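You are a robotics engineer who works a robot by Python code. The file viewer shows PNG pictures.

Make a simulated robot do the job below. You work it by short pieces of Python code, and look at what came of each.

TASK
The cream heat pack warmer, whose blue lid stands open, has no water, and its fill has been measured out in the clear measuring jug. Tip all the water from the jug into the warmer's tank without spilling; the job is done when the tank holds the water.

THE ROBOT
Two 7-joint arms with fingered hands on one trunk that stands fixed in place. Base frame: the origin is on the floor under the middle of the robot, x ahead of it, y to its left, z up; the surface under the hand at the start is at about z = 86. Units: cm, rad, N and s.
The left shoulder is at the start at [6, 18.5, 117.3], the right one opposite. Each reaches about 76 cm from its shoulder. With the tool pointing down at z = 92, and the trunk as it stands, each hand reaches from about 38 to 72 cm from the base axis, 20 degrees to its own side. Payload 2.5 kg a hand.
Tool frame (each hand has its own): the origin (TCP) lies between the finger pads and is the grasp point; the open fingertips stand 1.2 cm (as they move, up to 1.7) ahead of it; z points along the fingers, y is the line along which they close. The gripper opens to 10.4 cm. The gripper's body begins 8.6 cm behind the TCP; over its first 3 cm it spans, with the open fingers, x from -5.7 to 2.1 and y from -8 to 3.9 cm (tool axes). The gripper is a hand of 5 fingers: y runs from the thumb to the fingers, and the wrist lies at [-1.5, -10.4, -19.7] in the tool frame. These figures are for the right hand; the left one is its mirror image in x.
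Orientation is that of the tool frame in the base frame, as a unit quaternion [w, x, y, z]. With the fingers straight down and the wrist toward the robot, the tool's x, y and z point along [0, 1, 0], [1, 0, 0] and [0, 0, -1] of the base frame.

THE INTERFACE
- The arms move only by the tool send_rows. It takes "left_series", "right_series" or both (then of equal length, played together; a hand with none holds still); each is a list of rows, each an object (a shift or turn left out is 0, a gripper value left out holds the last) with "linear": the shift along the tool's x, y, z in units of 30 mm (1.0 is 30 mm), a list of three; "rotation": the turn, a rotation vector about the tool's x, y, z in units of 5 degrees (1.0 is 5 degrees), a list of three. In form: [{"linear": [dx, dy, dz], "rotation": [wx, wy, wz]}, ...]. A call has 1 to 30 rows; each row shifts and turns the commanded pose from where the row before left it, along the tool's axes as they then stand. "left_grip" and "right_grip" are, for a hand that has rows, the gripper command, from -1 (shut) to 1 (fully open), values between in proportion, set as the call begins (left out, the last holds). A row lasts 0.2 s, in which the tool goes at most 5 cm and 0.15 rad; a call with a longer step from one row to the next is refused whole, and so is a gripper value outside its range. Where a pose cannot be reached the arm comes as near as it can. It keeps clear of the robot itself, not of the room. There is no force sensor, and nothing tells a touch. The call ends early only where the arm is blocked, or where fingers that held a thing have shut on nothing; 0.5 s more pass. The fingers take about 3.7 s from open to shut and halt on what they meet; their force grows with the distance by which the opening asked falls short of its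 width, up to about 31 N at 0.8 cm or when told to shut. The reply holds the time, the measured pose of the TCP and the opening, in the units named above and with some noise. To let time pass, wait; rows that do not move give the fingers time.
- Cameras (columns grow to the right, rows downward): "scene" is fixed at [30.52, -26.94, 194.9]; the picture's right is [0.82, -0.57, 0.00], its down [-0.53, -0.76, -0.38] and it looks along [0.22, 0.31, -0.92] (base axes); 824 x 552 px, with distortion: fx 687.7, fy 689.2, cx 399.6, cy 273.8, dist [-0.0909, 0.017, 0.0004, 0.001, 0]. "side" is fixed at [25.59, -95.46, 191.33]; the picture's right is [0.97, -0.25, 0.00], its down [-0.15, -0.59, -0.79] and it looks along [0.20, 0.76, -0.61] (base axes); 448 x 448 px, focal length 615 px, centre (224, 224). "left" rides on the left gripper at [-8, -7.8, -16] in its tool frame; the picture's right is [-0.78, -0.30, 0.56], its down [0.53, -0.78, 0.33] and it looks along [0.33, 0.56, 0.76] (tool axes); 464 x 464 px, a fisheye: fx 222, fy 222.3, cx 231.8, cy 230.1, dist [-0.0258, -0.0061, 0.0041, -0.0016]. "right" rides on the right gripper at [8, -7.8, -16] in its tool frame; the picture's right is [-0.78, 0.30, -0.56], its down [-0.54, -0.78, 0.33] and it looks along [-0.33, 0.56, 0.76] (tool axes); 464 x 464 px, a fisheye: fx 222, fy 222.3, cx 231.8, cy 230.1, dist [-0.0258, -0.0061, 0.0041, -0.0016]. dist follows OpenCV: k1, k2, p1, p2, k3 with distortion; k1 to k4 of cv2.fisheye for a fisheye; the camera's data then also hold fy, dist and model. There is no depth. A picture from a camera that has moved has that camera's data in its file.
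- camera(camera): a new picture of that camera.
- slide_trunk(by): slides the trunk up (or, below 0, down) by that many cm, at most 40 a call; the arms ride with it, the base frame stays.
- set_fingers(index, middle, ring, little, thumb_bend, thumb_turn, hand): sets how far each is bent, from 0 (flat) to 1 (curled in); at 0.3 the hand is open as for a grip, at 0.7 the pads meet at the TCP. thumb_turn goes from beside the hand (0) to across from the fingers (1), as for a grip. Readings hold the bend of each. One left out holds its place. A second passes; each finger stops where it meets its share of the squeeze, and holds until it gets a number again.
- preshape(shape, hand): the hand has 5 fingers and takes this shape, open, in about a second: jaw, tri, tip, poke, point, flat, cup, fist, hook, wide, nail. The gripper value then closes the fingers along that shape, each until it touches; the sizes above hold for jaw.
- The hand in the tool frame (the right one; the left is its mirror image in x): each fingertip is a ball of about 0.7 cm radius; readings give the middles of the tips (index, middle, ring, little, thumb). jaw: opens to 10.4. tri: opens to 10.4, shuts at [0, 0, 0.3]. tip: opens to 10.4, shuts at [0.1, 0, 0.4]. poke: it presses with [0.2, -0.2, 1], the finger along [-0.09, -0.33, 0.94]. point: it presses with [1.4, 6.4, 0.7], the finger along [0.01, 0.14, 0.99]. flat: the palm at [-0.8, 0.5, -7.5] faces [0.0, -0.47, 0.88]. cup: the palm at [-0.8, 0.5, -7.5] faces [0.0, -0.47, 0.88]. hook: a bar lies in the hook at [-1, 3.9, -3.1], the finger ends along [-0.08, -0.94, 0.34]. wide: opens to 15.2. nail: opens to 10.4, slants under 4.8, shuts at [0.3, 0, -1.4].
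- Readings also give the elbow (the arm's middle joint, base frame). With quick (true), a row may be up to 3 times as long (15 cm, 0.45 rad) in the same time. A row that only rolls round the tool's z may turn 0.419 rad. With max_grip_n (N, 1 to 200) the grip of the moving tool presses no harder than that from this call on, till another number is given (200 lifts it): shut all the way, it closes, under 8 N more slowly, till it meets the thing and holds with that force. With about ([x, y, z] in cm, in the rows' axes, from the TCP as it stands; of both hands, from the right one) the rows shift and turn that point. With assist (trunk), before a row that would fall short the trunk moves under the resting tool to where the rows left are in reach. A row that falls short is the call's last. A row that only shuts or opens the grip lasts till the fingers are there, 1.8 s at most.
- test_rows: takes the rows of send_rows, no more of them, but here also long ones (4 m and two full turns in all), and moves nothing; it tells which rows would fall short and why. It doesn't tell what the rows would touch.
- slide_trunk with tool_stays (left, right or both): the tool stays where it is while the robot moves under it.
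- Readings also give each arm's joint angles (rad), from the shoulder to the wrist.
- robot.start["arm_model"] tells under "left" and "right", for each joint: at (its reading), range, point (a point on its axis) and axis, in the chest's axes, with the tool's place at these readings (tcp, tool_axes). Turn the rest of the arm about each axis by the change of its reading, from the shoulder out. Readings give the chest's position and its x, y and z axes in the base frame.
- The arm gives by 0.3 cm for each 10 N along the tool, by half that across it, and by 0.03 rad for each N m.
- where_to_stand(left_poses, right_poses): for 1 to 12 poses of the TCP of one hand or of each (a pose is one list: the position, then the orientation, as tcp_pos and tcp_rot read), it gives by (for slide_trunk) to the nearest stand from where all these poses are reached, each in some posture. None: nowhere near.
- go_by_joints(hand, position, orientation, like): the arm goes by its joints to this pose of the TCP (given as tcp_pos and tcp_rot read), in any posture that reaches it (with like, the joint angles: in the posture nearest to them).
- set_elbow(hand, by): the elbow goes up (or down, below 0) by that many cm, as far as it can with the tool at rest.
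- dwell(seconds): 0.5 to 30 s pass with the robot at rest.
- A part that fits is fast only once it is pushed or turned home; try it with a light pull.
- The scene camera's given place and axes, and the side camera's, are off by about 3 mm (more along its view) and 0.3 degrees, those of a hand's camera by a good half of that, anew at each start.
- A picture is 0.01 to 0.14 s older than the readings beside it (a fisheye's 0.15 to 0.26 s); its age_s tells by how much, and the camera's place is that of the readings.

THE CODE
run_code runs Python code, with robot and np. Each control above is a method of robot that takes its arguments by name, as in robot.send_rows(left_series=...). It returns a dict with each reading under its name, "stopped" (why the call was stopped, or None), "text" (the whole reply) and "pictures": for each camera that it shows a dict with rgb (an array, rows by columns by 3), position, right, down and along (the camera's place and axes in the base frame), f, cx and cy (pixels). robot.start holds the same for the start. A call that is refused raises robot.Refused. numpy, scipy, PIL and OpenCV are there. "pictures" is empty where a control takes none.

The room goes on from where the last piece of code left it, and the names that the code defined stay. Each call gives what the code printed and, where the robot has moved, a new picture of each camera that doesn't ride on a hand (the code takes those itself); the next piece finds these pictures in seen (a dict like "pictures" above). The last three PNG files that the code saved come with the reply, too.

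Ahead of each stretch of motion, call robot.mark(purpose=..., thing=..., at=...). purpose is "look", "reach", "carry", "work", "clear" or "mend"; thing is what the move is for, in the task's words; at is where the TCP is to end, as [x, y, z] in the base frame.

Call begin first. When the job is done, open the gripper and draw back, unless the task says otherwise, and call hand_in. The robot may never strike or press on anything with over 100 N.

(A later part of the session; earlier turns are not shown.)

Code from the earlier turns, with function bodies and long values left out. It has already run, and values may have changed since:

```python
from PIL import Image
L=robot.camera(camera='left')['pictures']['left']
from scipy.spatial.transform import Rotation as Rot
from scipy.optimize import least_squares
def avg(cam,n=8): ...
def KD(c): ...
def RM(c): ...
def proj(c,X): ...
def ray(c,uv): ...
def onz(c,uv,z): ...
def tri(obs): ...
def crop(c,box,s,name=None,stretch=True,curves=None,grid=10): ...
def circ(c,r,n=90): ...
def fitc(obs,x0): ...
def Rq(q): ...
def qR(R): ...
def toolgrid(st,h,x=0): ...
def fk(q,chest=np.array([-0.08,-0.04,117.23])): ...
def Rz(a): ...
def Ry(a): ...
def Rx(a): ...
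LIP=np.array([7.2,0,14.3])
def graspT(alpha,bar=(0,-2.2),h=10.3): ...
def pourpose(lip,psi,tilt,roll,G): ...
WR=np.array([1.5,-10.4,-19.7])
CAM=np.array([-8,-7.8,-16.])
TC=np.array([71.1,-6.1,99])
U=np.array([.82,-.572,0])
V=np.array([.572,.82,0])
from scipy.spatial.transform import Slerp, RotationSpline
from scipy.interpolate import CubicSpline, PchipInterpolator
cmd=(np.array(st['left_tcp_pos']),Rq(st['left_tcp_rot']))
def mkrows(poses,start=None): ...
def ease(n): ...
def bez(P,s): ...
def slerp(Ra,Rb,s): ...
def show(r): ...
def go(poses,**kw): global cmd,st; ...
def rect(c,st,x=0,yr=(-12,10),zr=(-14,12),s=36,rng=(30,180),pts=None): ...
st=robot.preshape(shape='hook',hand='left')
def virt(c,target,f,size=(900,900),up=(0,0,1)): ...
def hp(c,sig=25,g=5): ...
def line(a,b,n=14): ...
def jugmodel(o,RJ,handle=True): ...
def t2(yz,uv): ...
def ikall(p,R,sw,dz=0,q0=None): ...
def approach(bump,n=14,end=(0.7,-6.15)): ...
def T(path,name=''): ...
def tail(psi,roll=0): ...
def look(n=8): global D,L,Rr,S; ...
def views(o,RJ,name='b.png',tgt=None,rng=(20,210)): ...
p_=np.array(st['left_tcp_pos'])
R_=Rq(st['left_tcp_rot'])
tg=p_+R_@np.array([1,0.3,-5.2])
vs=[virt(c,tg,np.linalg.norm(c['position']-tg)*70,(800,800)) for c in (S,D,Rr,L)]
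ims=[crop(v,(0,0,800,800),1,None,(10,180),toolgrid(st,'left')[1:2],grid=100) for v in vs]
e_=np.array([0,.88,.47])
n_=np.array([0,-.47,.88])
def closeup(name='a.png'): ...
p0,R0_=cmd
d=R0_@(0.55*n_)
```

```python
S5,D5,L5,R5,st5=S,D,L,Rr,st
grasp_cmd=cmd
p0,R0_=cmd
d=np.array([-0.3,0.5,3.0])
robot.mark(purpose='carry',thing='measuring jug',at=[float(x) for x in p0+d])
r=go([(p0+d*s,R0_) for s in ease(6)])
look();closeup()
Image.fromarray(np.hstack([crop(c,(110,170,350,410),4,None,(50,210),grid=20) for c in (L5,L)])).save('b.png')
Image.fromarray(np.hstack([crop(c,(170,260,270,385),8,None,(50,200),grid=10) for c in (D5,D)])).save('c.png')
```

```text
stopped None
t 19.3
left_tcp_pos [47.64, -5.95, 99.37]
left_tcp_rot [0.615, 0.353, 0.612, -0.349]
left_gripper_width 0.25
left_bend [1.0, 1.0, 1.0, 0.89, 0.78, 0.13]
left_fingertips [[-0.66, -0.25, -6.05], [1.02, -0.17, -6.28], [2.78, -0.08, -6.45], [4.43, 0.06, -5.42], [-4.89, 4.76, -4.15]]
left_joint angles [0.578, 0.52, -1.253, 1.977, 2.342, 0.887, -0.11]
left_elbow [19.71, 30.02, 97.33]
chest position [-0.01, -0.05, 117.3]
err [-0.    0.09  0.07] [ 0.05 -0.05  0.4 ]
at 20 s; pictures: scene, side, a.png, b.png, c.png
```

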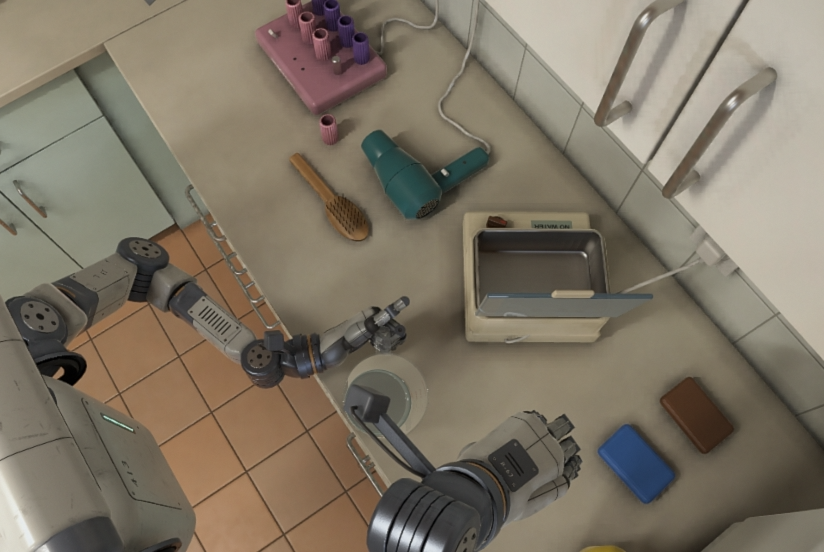

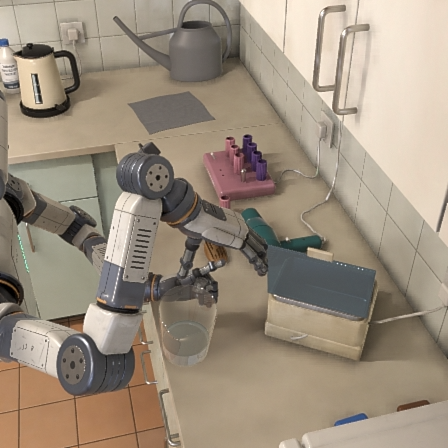

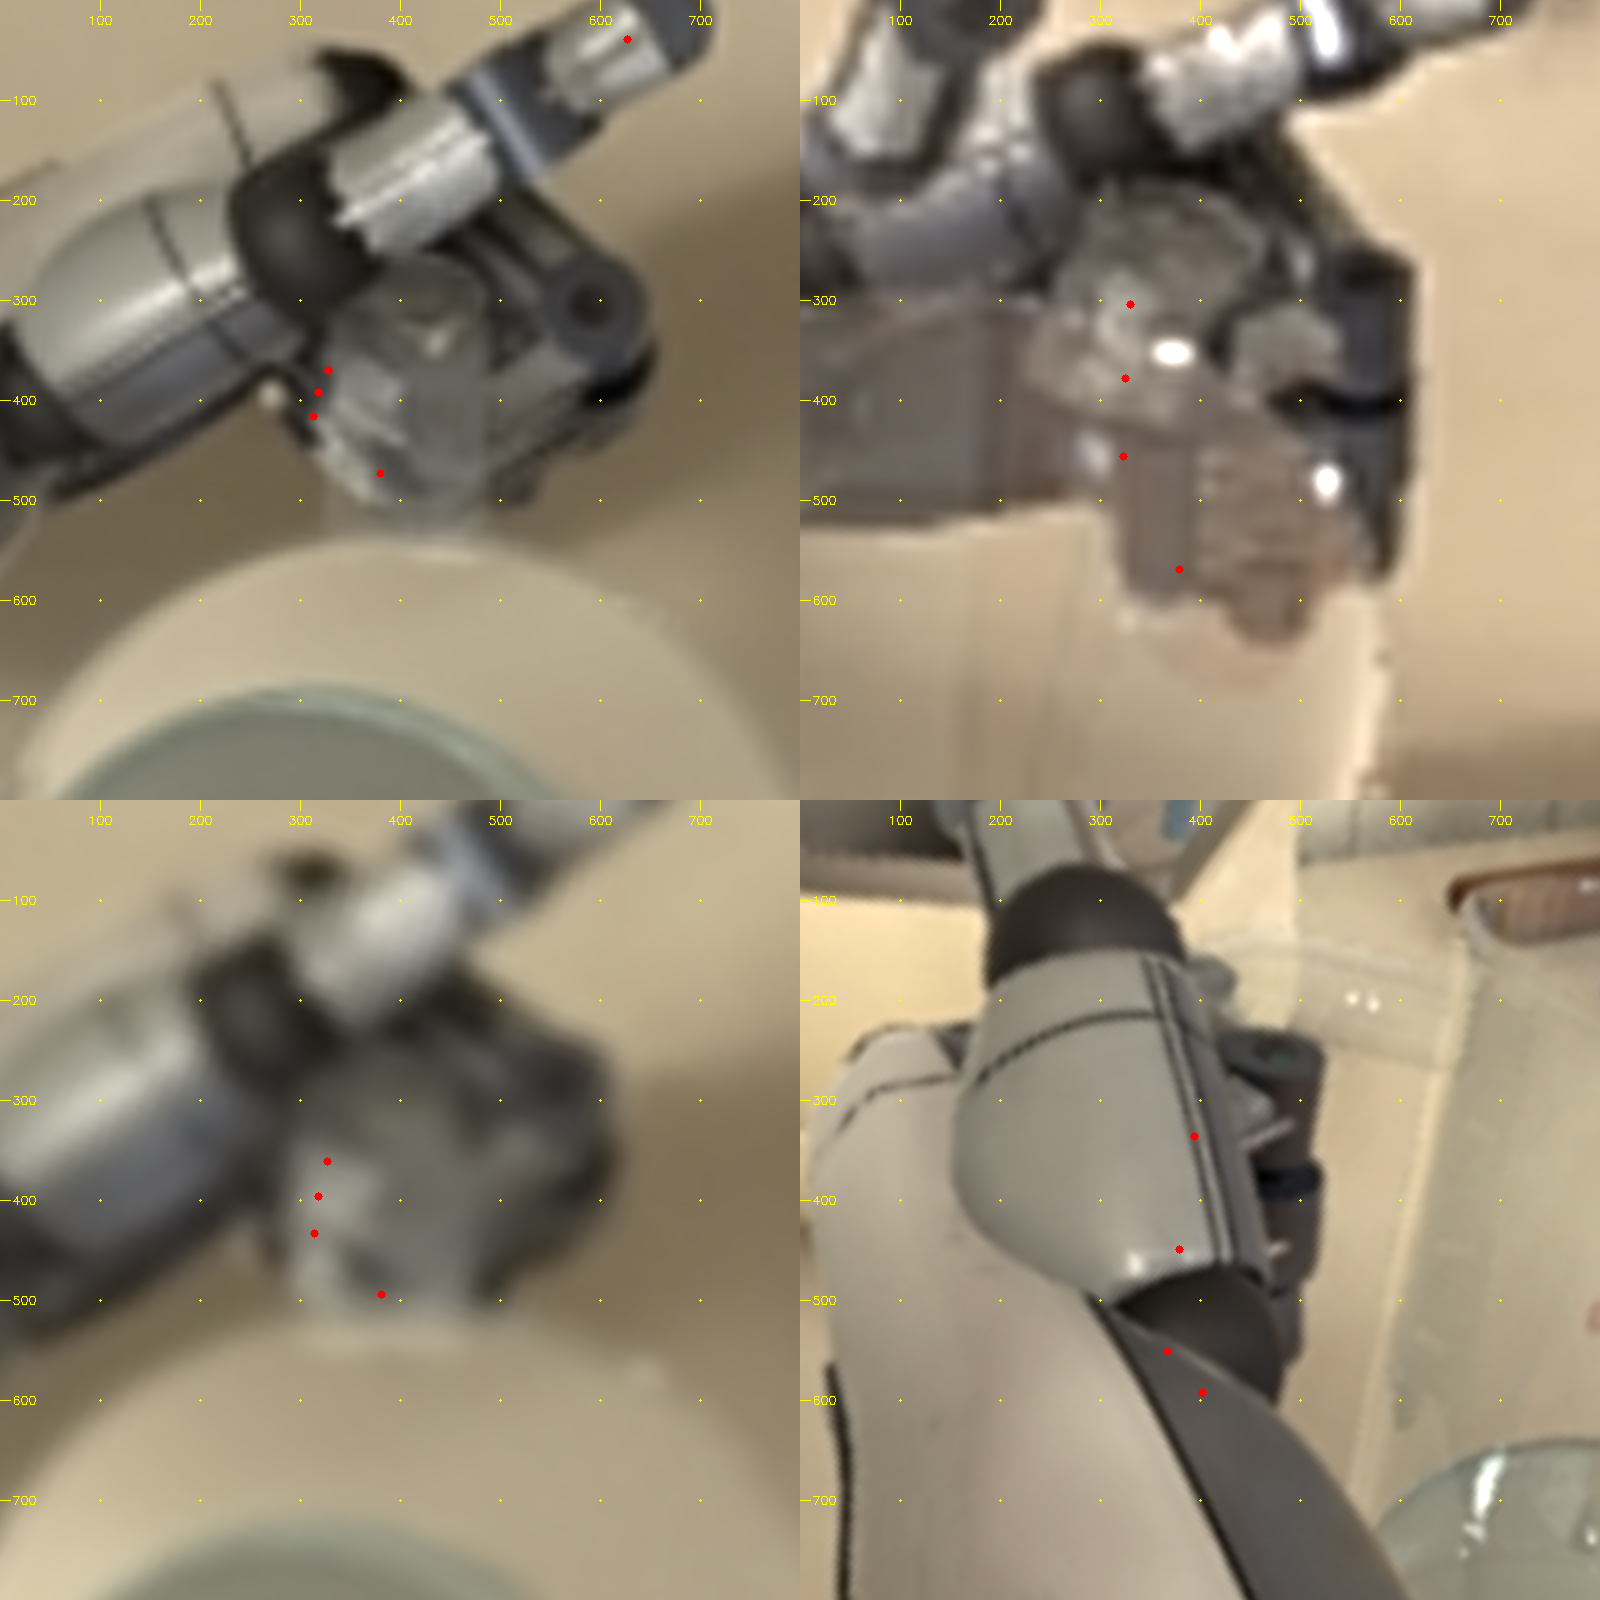

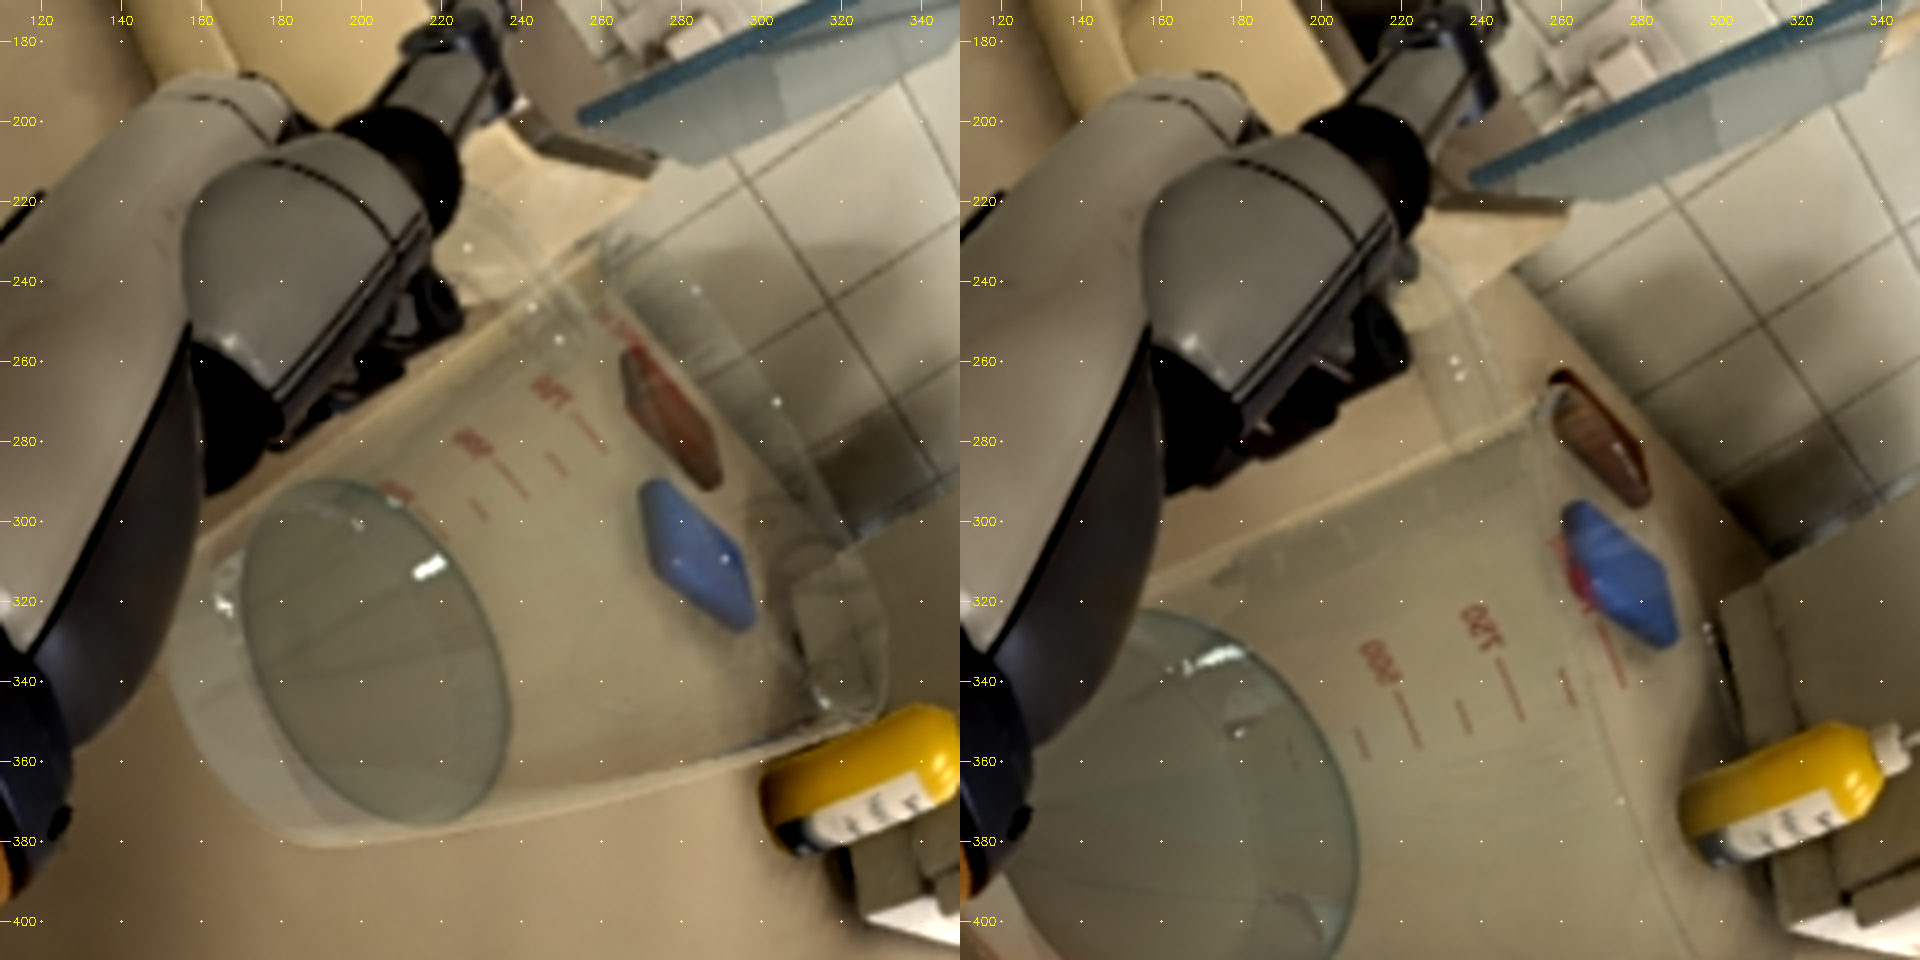

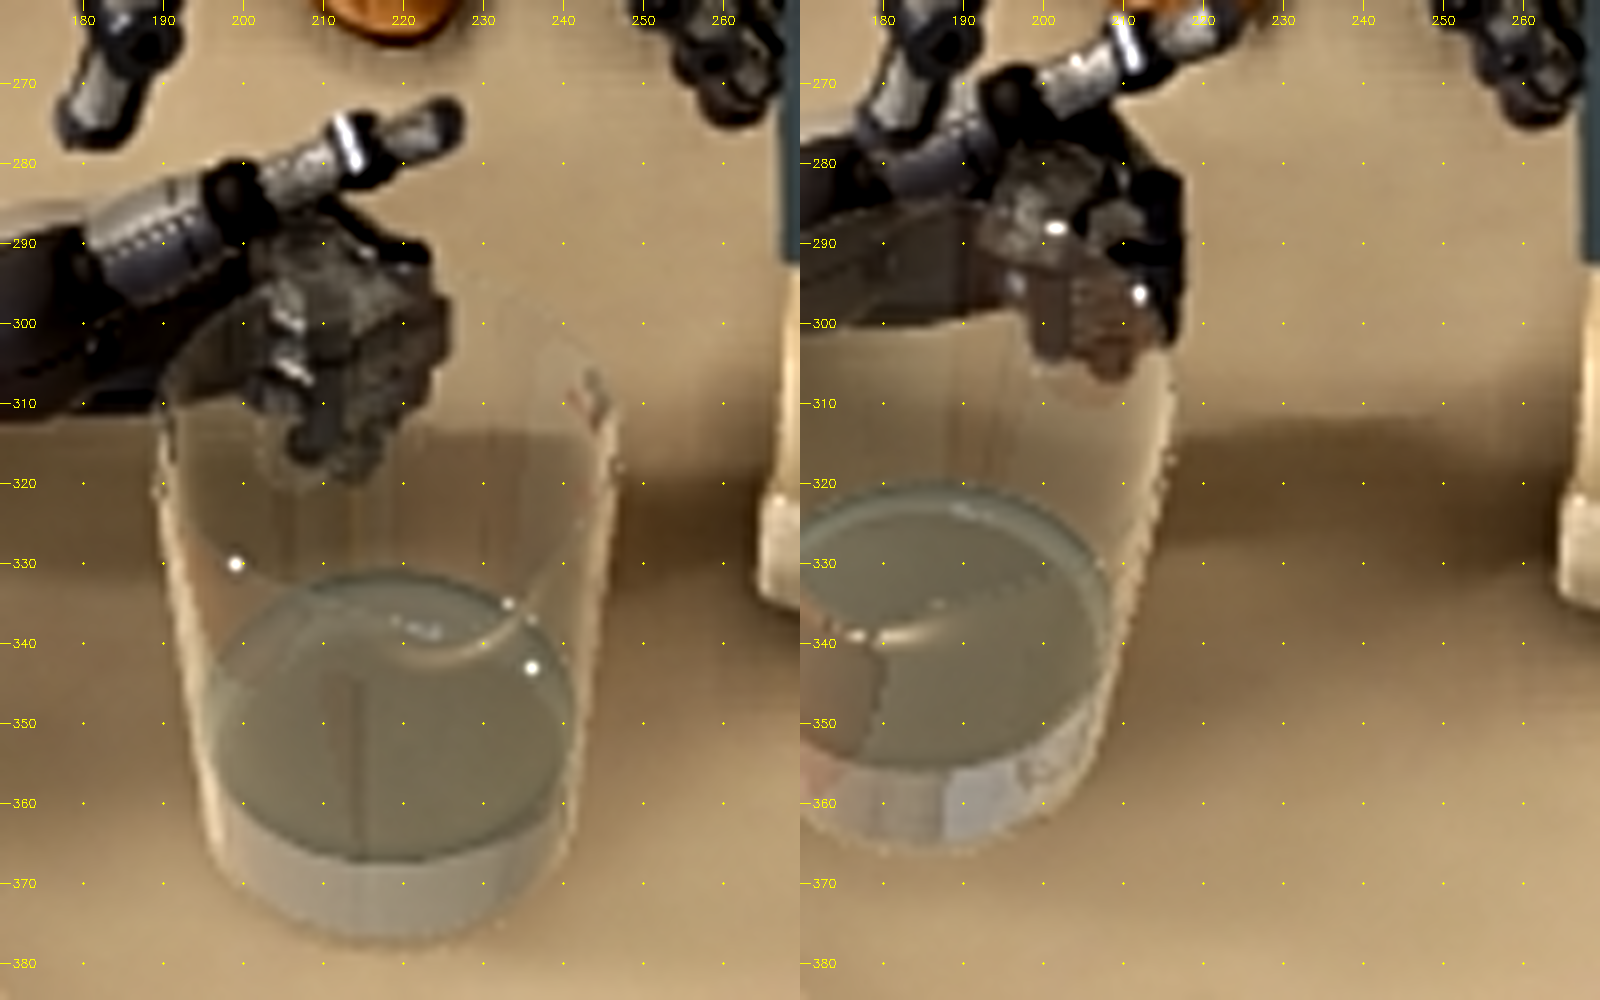

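```python
look(16);S6,D6,L6,R6,st6=S,D,L,Rr,st
Image.fromarray(np.hstack([crop(S,(335,325,440,450),8,None,(70,170)),crop(D,(140,260,240,385),8,None,(70,200))])).save('a.png')
Image.fromarray(np.hstack([crop(Rr,(40,205,140,315),9,None,(90,190)),crop(R5,(40,185,140,295),9,None,(90,190))])).save('b.png')
Image.fromarray(np.hstack([crop(L5,(170,220,340,390),5,None,(60,200)),crop(L,(170,260,340,430),5,None,(60,200))])).save('c.png')
```

```text
at 20 s; pictures: a.png, b.png, c.png
```

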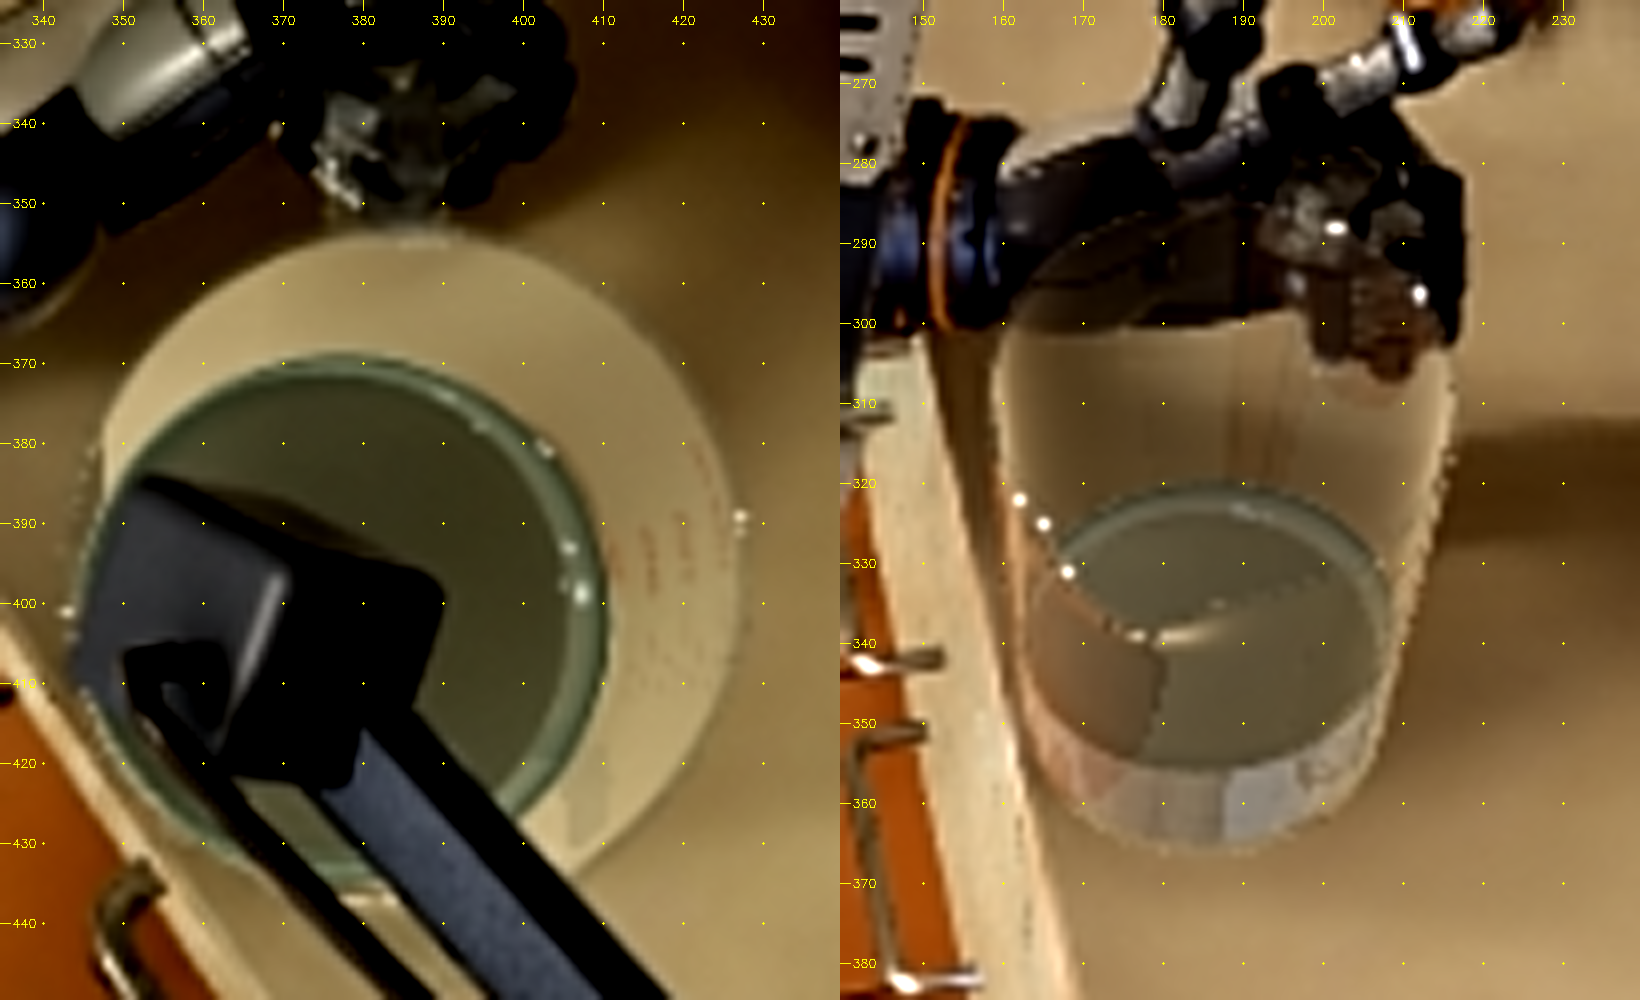

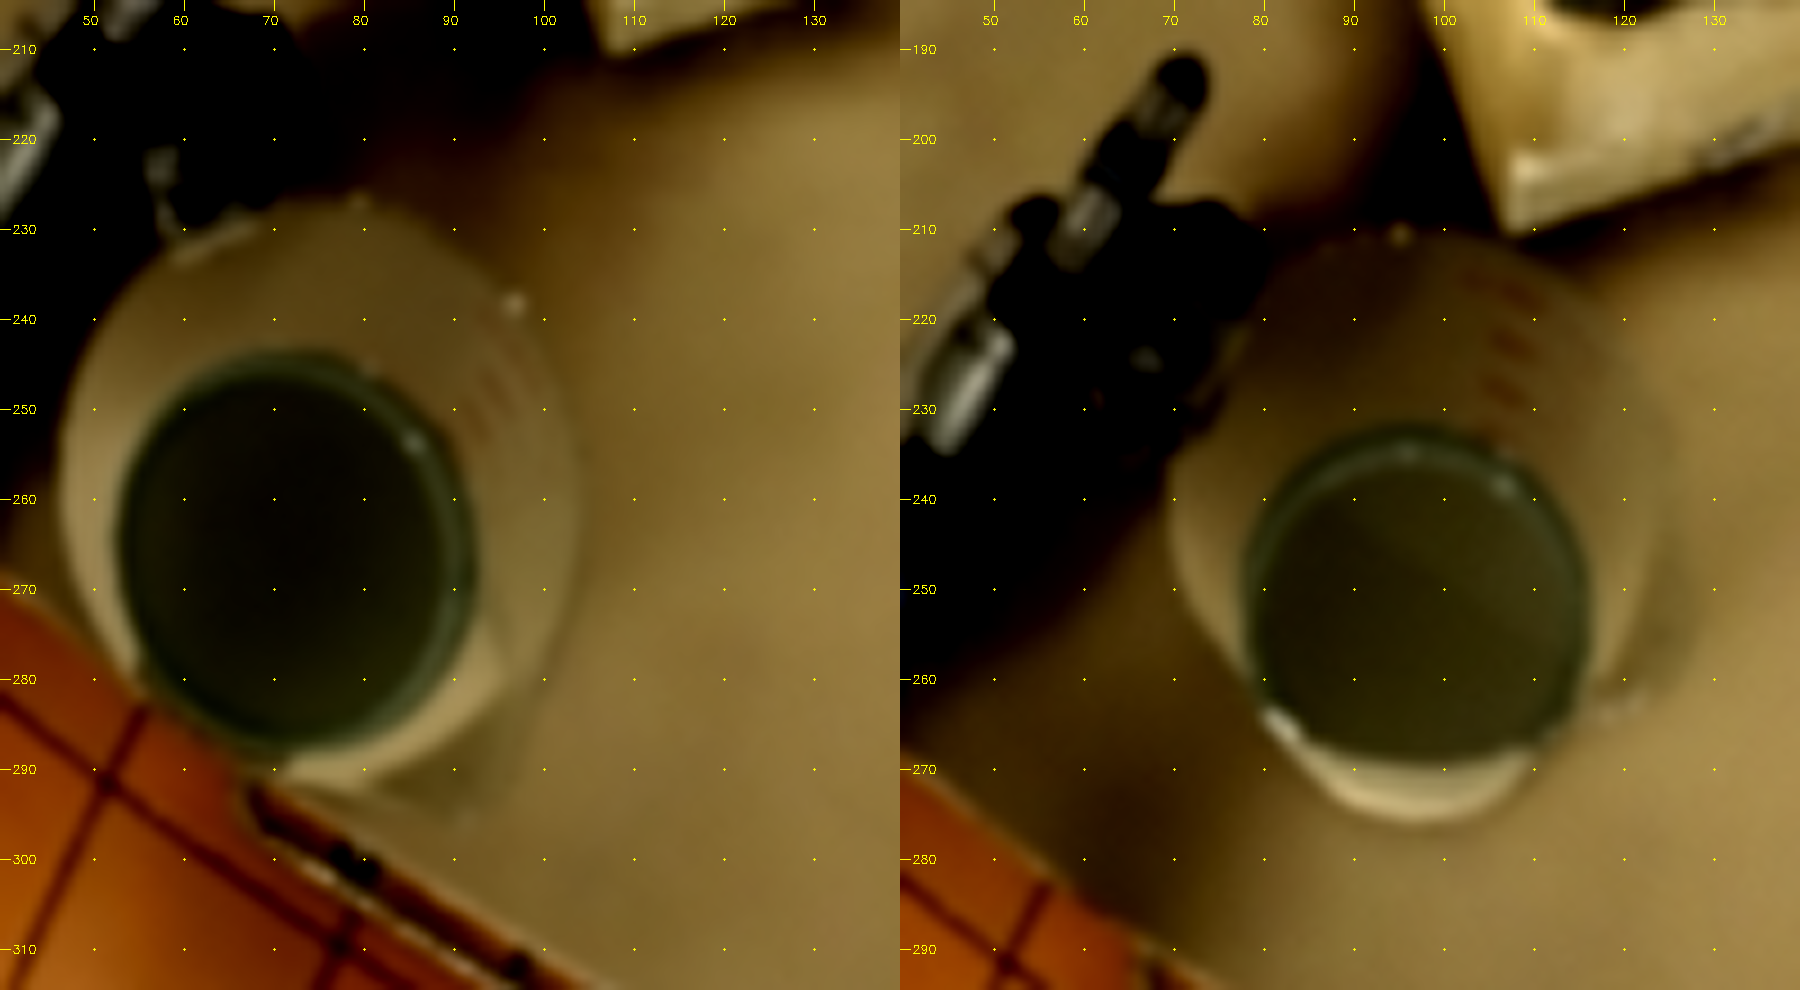

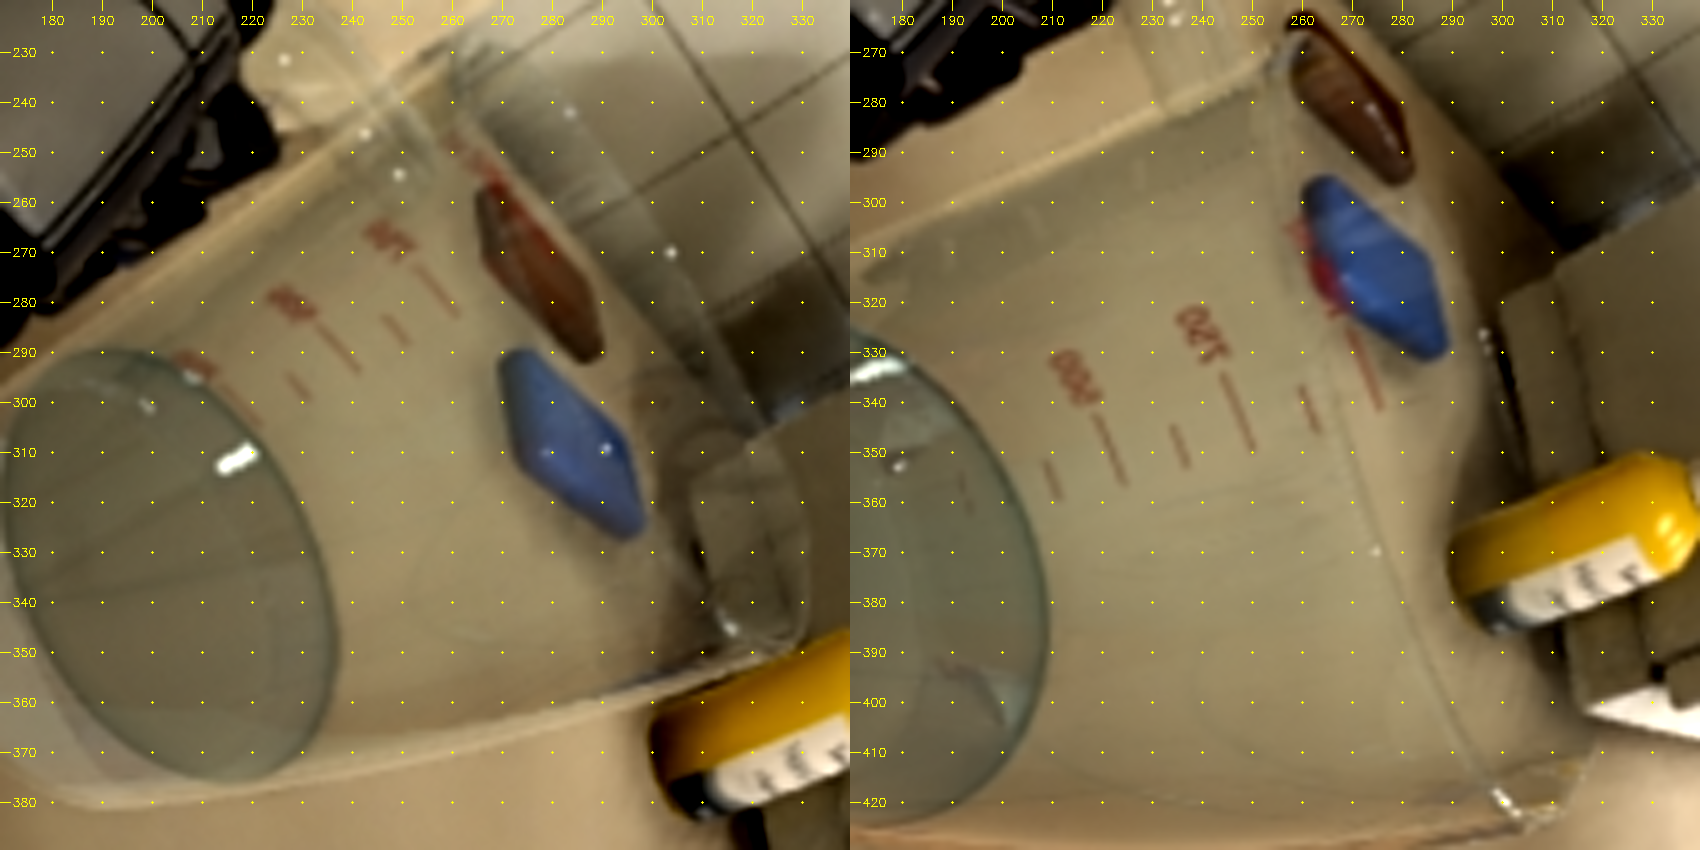

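```python
def fitjug(rim,base,pts,o0,R00):
    CR=circ([0,0,14.5],5.9,1440);CB=circ([0,0,0],4.85,1440)
    def res(x):
        o=x[:3];RJ=Rot.from_rotvec(x[3:]).as_matrix()@R00;out=[]
        def dist(c,uv,X):
            d=ray(c,uv);Y=o+X@RJ.T-c['position'];return Y-np.outer(Y@d,d)
        for obs,C in ((rim,CR),(base,CB)):
            for c,l in obs:
                for uv in l: out.append(np.linalg.norm(dist(c,uv,C),axis=1).min())
        for c,uv,X in pts: out+=list(dist(c,uv,np.array([X]))[0])
        return out
    s=least_squares(res,np.r_[o0,0,0,0],diff_step=None,x_scale=[1,1,1,.1,.1,.1]);print('res',np.round(s.fun,2))
    o=s.x[:3];RJ=Rot.from_rotvec(s.x[3:]).as_matrix()@R00
    print('o',o.round(2),'yaw pitch roll',Rot.from_matrix(RJ).as_euler('ZYX',degrees=True).round(1));return o,RJ
rim=[(S,[(385,353.5),(365,358),(351,370),(342,391),(343,401),(404,358),(418,370),(427.3,390),(425,411),(416,425)]),
(D,[(188,285.3),(170,290.3),(162,298),(159,308),(162,322),(203,289.5),(212,296.5),(216.3,308),(211,324)]),
(Rr,[(79.5,226.5),(97,238),(104,260),(46,258),(51,241),(53,278),(66,288)]),
(L,[(254,272),(256,300),(266,340),(279,375),(292,405),(296.5,326),(289,305)])]
base=[(D,[(186,366),(171,362),(200,362),(206,355),(164,354)]),(Rr,[(70,246.5),(89,265),(83,251)]),(S,[(380,372.5),(405,400),(397,382)])]
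pts=[(D,(177.5,339.5),LIP),(Rr,(93,295),LIP),(L,(316,412),LIP),(L,(241,282),(-5.8,0,13))]
oJ,RJ=fitjug(rim,base[:1],pts,np.array([40.5,-7,88]),Rz(-125)@Ry(8))
p_=np.array(st['left_tcp_pos']);R_=Rq(st['left_tcp_rot'])
G=(RJ.T@(p_-oJ),RJ.T@R_);print(G)
print('bar in tool',[(R_.T@(oJ+RJ@np.array([-9.4,0,h])-p_)).round(2) for h in (3,6,11,13)])
print('lowest',(oJ+circ([0,0,0],4.85)@RJ.T)[:,2].min())
print('wrist, cam in jug',G[0]+G[1]@WR,G[0]+G[1]@CAM)
views(oJ,RJ)
```

```text
res [ 0.06  0.04  0.04  0.04  0.2   0.12  0.09  0.14  0.01  0.16  0.02  0.01  0.04  0.    0.2   0.13  0.11  0.25  0.22  0.12  0.02  0.25  0.02  0.11  0.15  0.35  0.16  0.07
  0.01  0.06  0.05  0.05  0.17  0.11  0.04  0.03  0.05  0.14 -0.25  0.2   0.14 -0.09 -0.13 -0.01  0.47  0.06  0.07  0.09  0.21 -0.12]
o [39.85 -6.37 87.63] yaw pitch roll [-121.8    8.    -7.7]
(array([-6.05270732,  4.86022873, 11.764649  ]), array([[ 0.13284572, -0.87757734,  0.46066259],
       [ 0.13739179,  0.4766001 ,  0.86831782],
       [-0.98156788, -0.05206105,  0.18388621]]))
bar in tool [array([ 7.49,  1.08, -7.37]), array([ 4.55,  0.92, -6.82]), array([-0.36,  0.66, -5.9 ]), array([-2.33,  0.56, -5.54])]
lowest 86.70118579432092
wrist, cam in jug [ -5.80168733 -16.9961857    7.21117374] [ -7.64097122 -13.84947155  17.08108888]
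at 20 s; pictures: b.png
```

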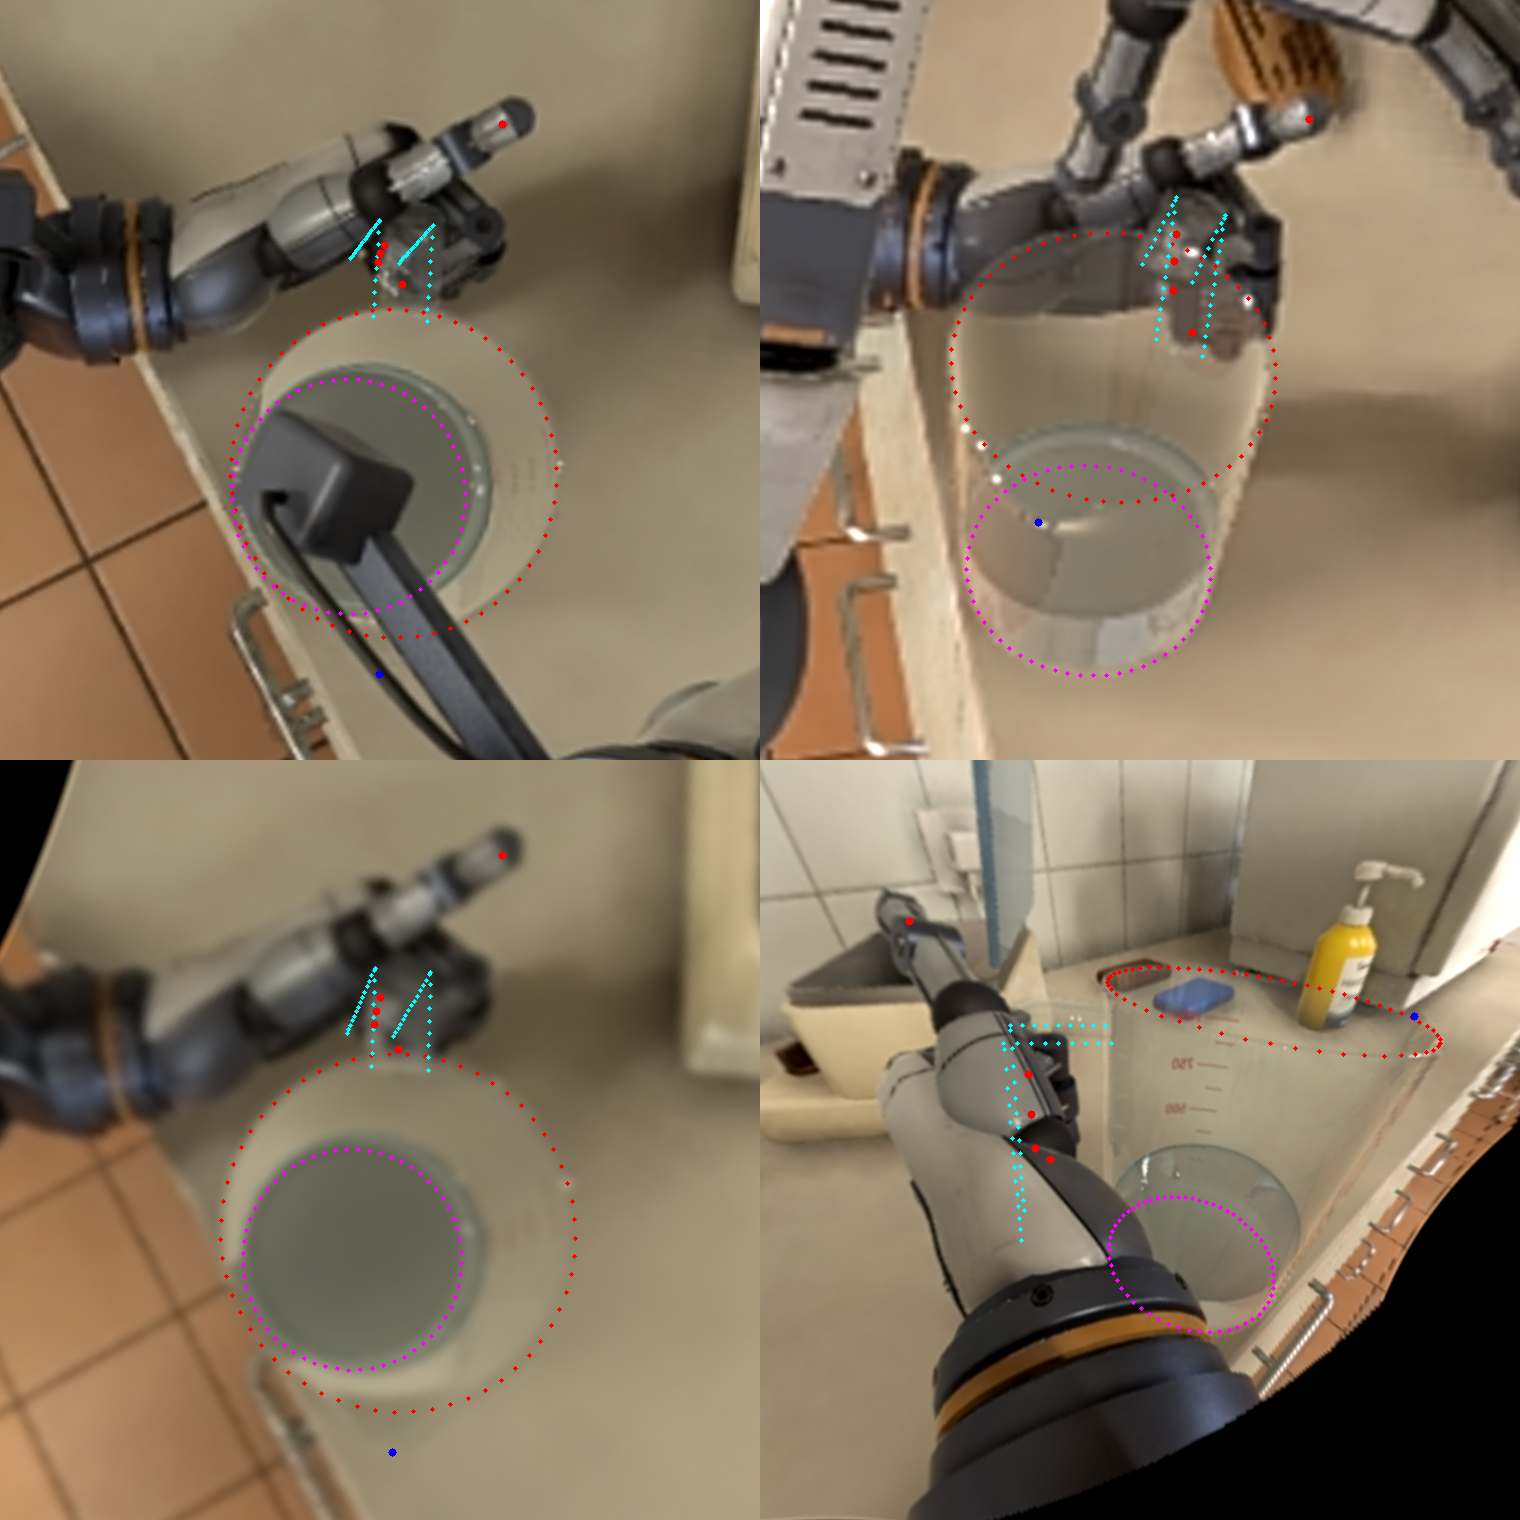

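```python
hs=np.linspace(0,14.5,16)
JP=np.vstack([circ([0,0,h],4.85+1.05*h/14.5,36) for h in hs]+[line([5.65,0,11],LIP,6),line([-9.9,0,3],[-9.9,0,13],8)])
def boxd(X,lo,hi):
    Y=np.c_[(X-TC)@U,(X-TC)@V,X[:,2]];return np.linalg.norm(np.maximum(0,np.maximum(np.array(lo)-Y,Y-np.array(hi))),axis=1)
LID=np.vstack([line(a,b,30) for a,b in zip(line([58.3,-6.1,99.6],[75.4,-18.3,99.6],40),line([56.8,-8.1,114.6],[74,-20.2,114.5],40))]+[line([63.2,-13.1,116.5],[67.2,-15.9,116.5])])
from scipy.spatial import cKDTree
LT=cKDTree(LID);DT=cKDTree(line([65.7,19,90.2],[65.6,31,90.2]))
def clear(p,R):
    RJ=R@G[1].T;o=p-RJ@G[0];X=o+JP@RJ.T
    cam=(p+R@(CAM-1.5*np.array([.33,.56,.76])))[None];arm=p+line(WR,[1.5,1,-7],8)@R.T
    body=lambda X:np.minimum(boxd(X,(-10.7,-7.5,86),(10.7,7.5,99.1)),boxd(X,(-10.7,-7.5,86),(10.7,14.5,93)))
    return dict(jbody=body(X).min(),jlid=LT.query(X)[0].min(),jdry=DT.query(X)[0].min()-4.3,jtab=X[:,2].min()-86,camlid=LT.query(cam)[0].min()-2.8,armlid=LT.query(arm)[0].min()-4.5,armbody=body(arm).min()-4.5,reach=np.linalg.norm(p+R@WR-np.array(st['chest position'])-[6,18.5,0]))
def report(poses):
    C=[clear(*x) for x in poses]
    for k in C[0]:
        v=np.array([c[k] for c in C]);i=v.argmax() if k=='reach' else v.argmin();print(f'{k} {v[i]:.1f}@{i}',end='; ')
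    rows=mkrows(poses[1:],poses[0]);print('maxstep',round(max(np.linalg.norm(r['linear']) for r in rows)*3,2),round(max(np.linalg.norm(r['rotation']) for r in rows)*5,2))
def lipof(p,R):
    RJ=R@G[1].T;return p-RJ@G[0]+RJ@LIP
def spline(keys,ts,ss):
    cs=CubicSpline(ts,[lipof(*k) for k in keys],bc_type='natural');rs=RotationSpline(ts,Rot.from_matrix([k[1] for k in keys]))
    out=[]
    for s in ss:
        R=rs(s).as_matrix();out.append((cs(s)-lipof(np.zeros(3),R),R))
    return out
print(lipof(*cmd))
lip=TC-4*U+1.8*V+[0,0,3];print(lip)
def pourk(t,pa=-102,pb=-118,roll=0):
    return pourpose(lip+[0,0,np.interp(t,[54,65,85,110],[3.2,1.6,0,0])],np.interp(t,[54,106],[pa,pb]),t,roll,G)
for pa,pb in [(-102,-118),(-98,-112),(-105,-110)]:
    keys=[cmd,pourpose([41,-8,107],-112,10,0,G),pourpose([55,1,110],-102,24,0,G),pourpose([65,0,107.6],pa+1,43,0,G),pourk(54,pa,pb)]
    carry=spline(keys,[0,.25,.6,.85,1],ease(30));report(carry)
    pour=[pourk(t,pa,pb) for t in np.linspace(54,106,14)[1:]];report(pour)
    T(carry[1::2]+pour,f'{pa} {pb}')
```

```text
[ 36.70333754 -15.21536624 100.69580918]
[ 68.8496  -2.336  102.    ]
jbody 3.1@29; jlid 8.3@12; jdry 7.0@22; jtab 0.8@0; camlid 12.8@29; armlid 10.5@0; armbody 10.2@0; reach 49.5@29; maxstep 2.52 3.56
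jbody 2.9@7; jlid 7.5@12; jdry 8.2@0; jtab 13.0@0; camlid 5.5@12; armlid 8.5@12; armbody 12.2@0; reach 50.6@8; maxstep 1.05 4.18
-102 -118 28 every row is in reach
jbody 2.9@29; jlid 8.3@12; jdry 7.1@22; jtab 0.8@0; camlid 12.0@29; armlid 10.5@0; armbody 10.2@0; reach 48.5@29; maxstep 2.53 3.76
jbody 2.9@7; jlid 7.0@12; jdry 8.0@0; jtab 13.0@0; camlid 4.1@12; armlid 7.7@12; armbody 12.2@0; reach 49.7@10; maxstep 1.03 4.14
-98 -112 28 every row is in reach
jbody 3.1@29; jlid 8.4@12; jdry 7.0@21; jtab 0.8@0; camlid 13.5@29; armlid 10.5@0; armbody 10.2@0; reach 50.4@29; maxstep 2.52 3.58
jbody 2.9@7; jlid 6.9@12; jdry 8.4@0; jtab 13.0@0; camlid 3.7@12; armlid 7.4@12; armbody 12.2@0; reach 50.3@0; maxstep 0.97 4.02
-105 -110 28 every row is in reach
at 20 s; pictures: scene, side
```

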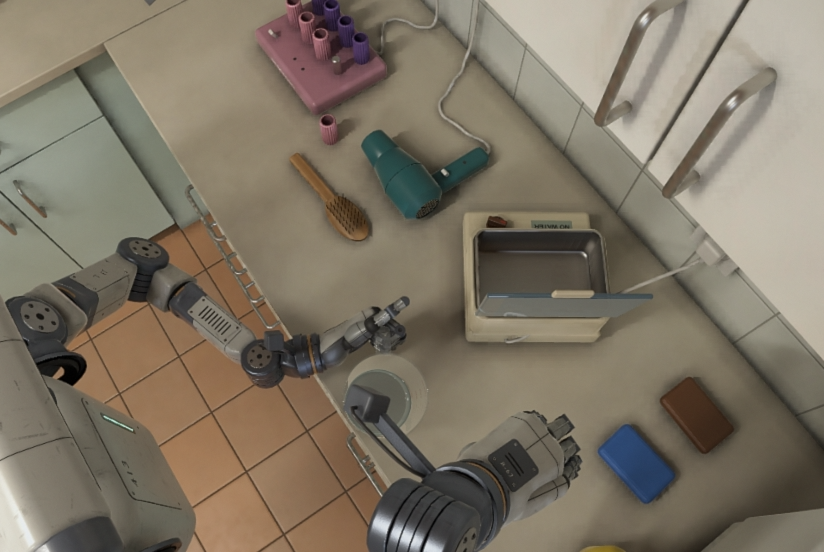

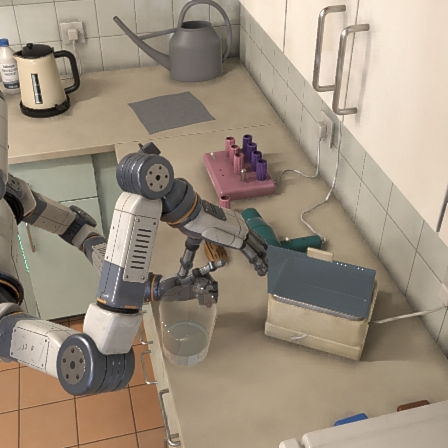

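```python
pa,pb=-102,-118
keys=[cmd,pourpose([41,-8,107],-112,9,0,G),pourpose([55,1,110.5],-102,21,0,G),pourpose([65,-0.2,108.5],pa+1,39,0,G),pourpose(lip+[0,0,4],pa,51,0,G)]
carry=spline(keys,[0,.25,.6,.85,1],ease(30));report(carry)
T(carry)
robot.mark(purpose='carry',thing='measuring jug',at=[float(x) for x in carry[-1][0]])
r=go(carry)
def jugnow():
    p_=np.array(st['left_tcp_pos']);R_=Rq(st['left_tcp_rot']);RJ=R_@G[1].T;return p_-RJ@G[0],RJ
look();o,RJ=jugnow();views(o,RJ,tgt=o+RJ@np.array([1,0,10]))
Image.fromarray(np.hstack([crop(c,(110,170,370,450),3.5,None,(30,220),grid=20) for c in (L6,L)])).save('a.png')
```

```text
jbody 3.0@22; jlid 8.4@12; jdry 7.5@22; jtab 0.8@0; camlid 13.6@29; armlid 10.5@0; armbody 10.2@0; reach 49.6@29; maxstep 2.54 3.31
 30 every row is in reach
stopped None
t 26.6
left_tcp_pos [75.75, 6.61, 114.81]
left_tcp_rot [0.613, 0.509, 0.604, 0.02]
left_gripper_width 0.0
left_bend [1.0, 1.0, 1.0, 0.97, 0.78, 0.12]
left_fingertips [[-0.77, -0.36, -6.32], [1.0, -0.28, -6.76], [2.72, -0.35, -6.86], [4.47, -0.02, -6.5], [-4.94, 4.78, -4.21]]
left_joint angles [1.276, 0.325, -1.134, 0.908, 2.342, 0.325, -0.419]
left_elbow [31.07, 25.24, 110.67]
chest position [0.02, -0.04, 117.23]
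err [ 0.   -0.13  0.11] [ 0.04  0.4  -0.07]
at 28 s; pictures: scene, side, b.png, a.png
```

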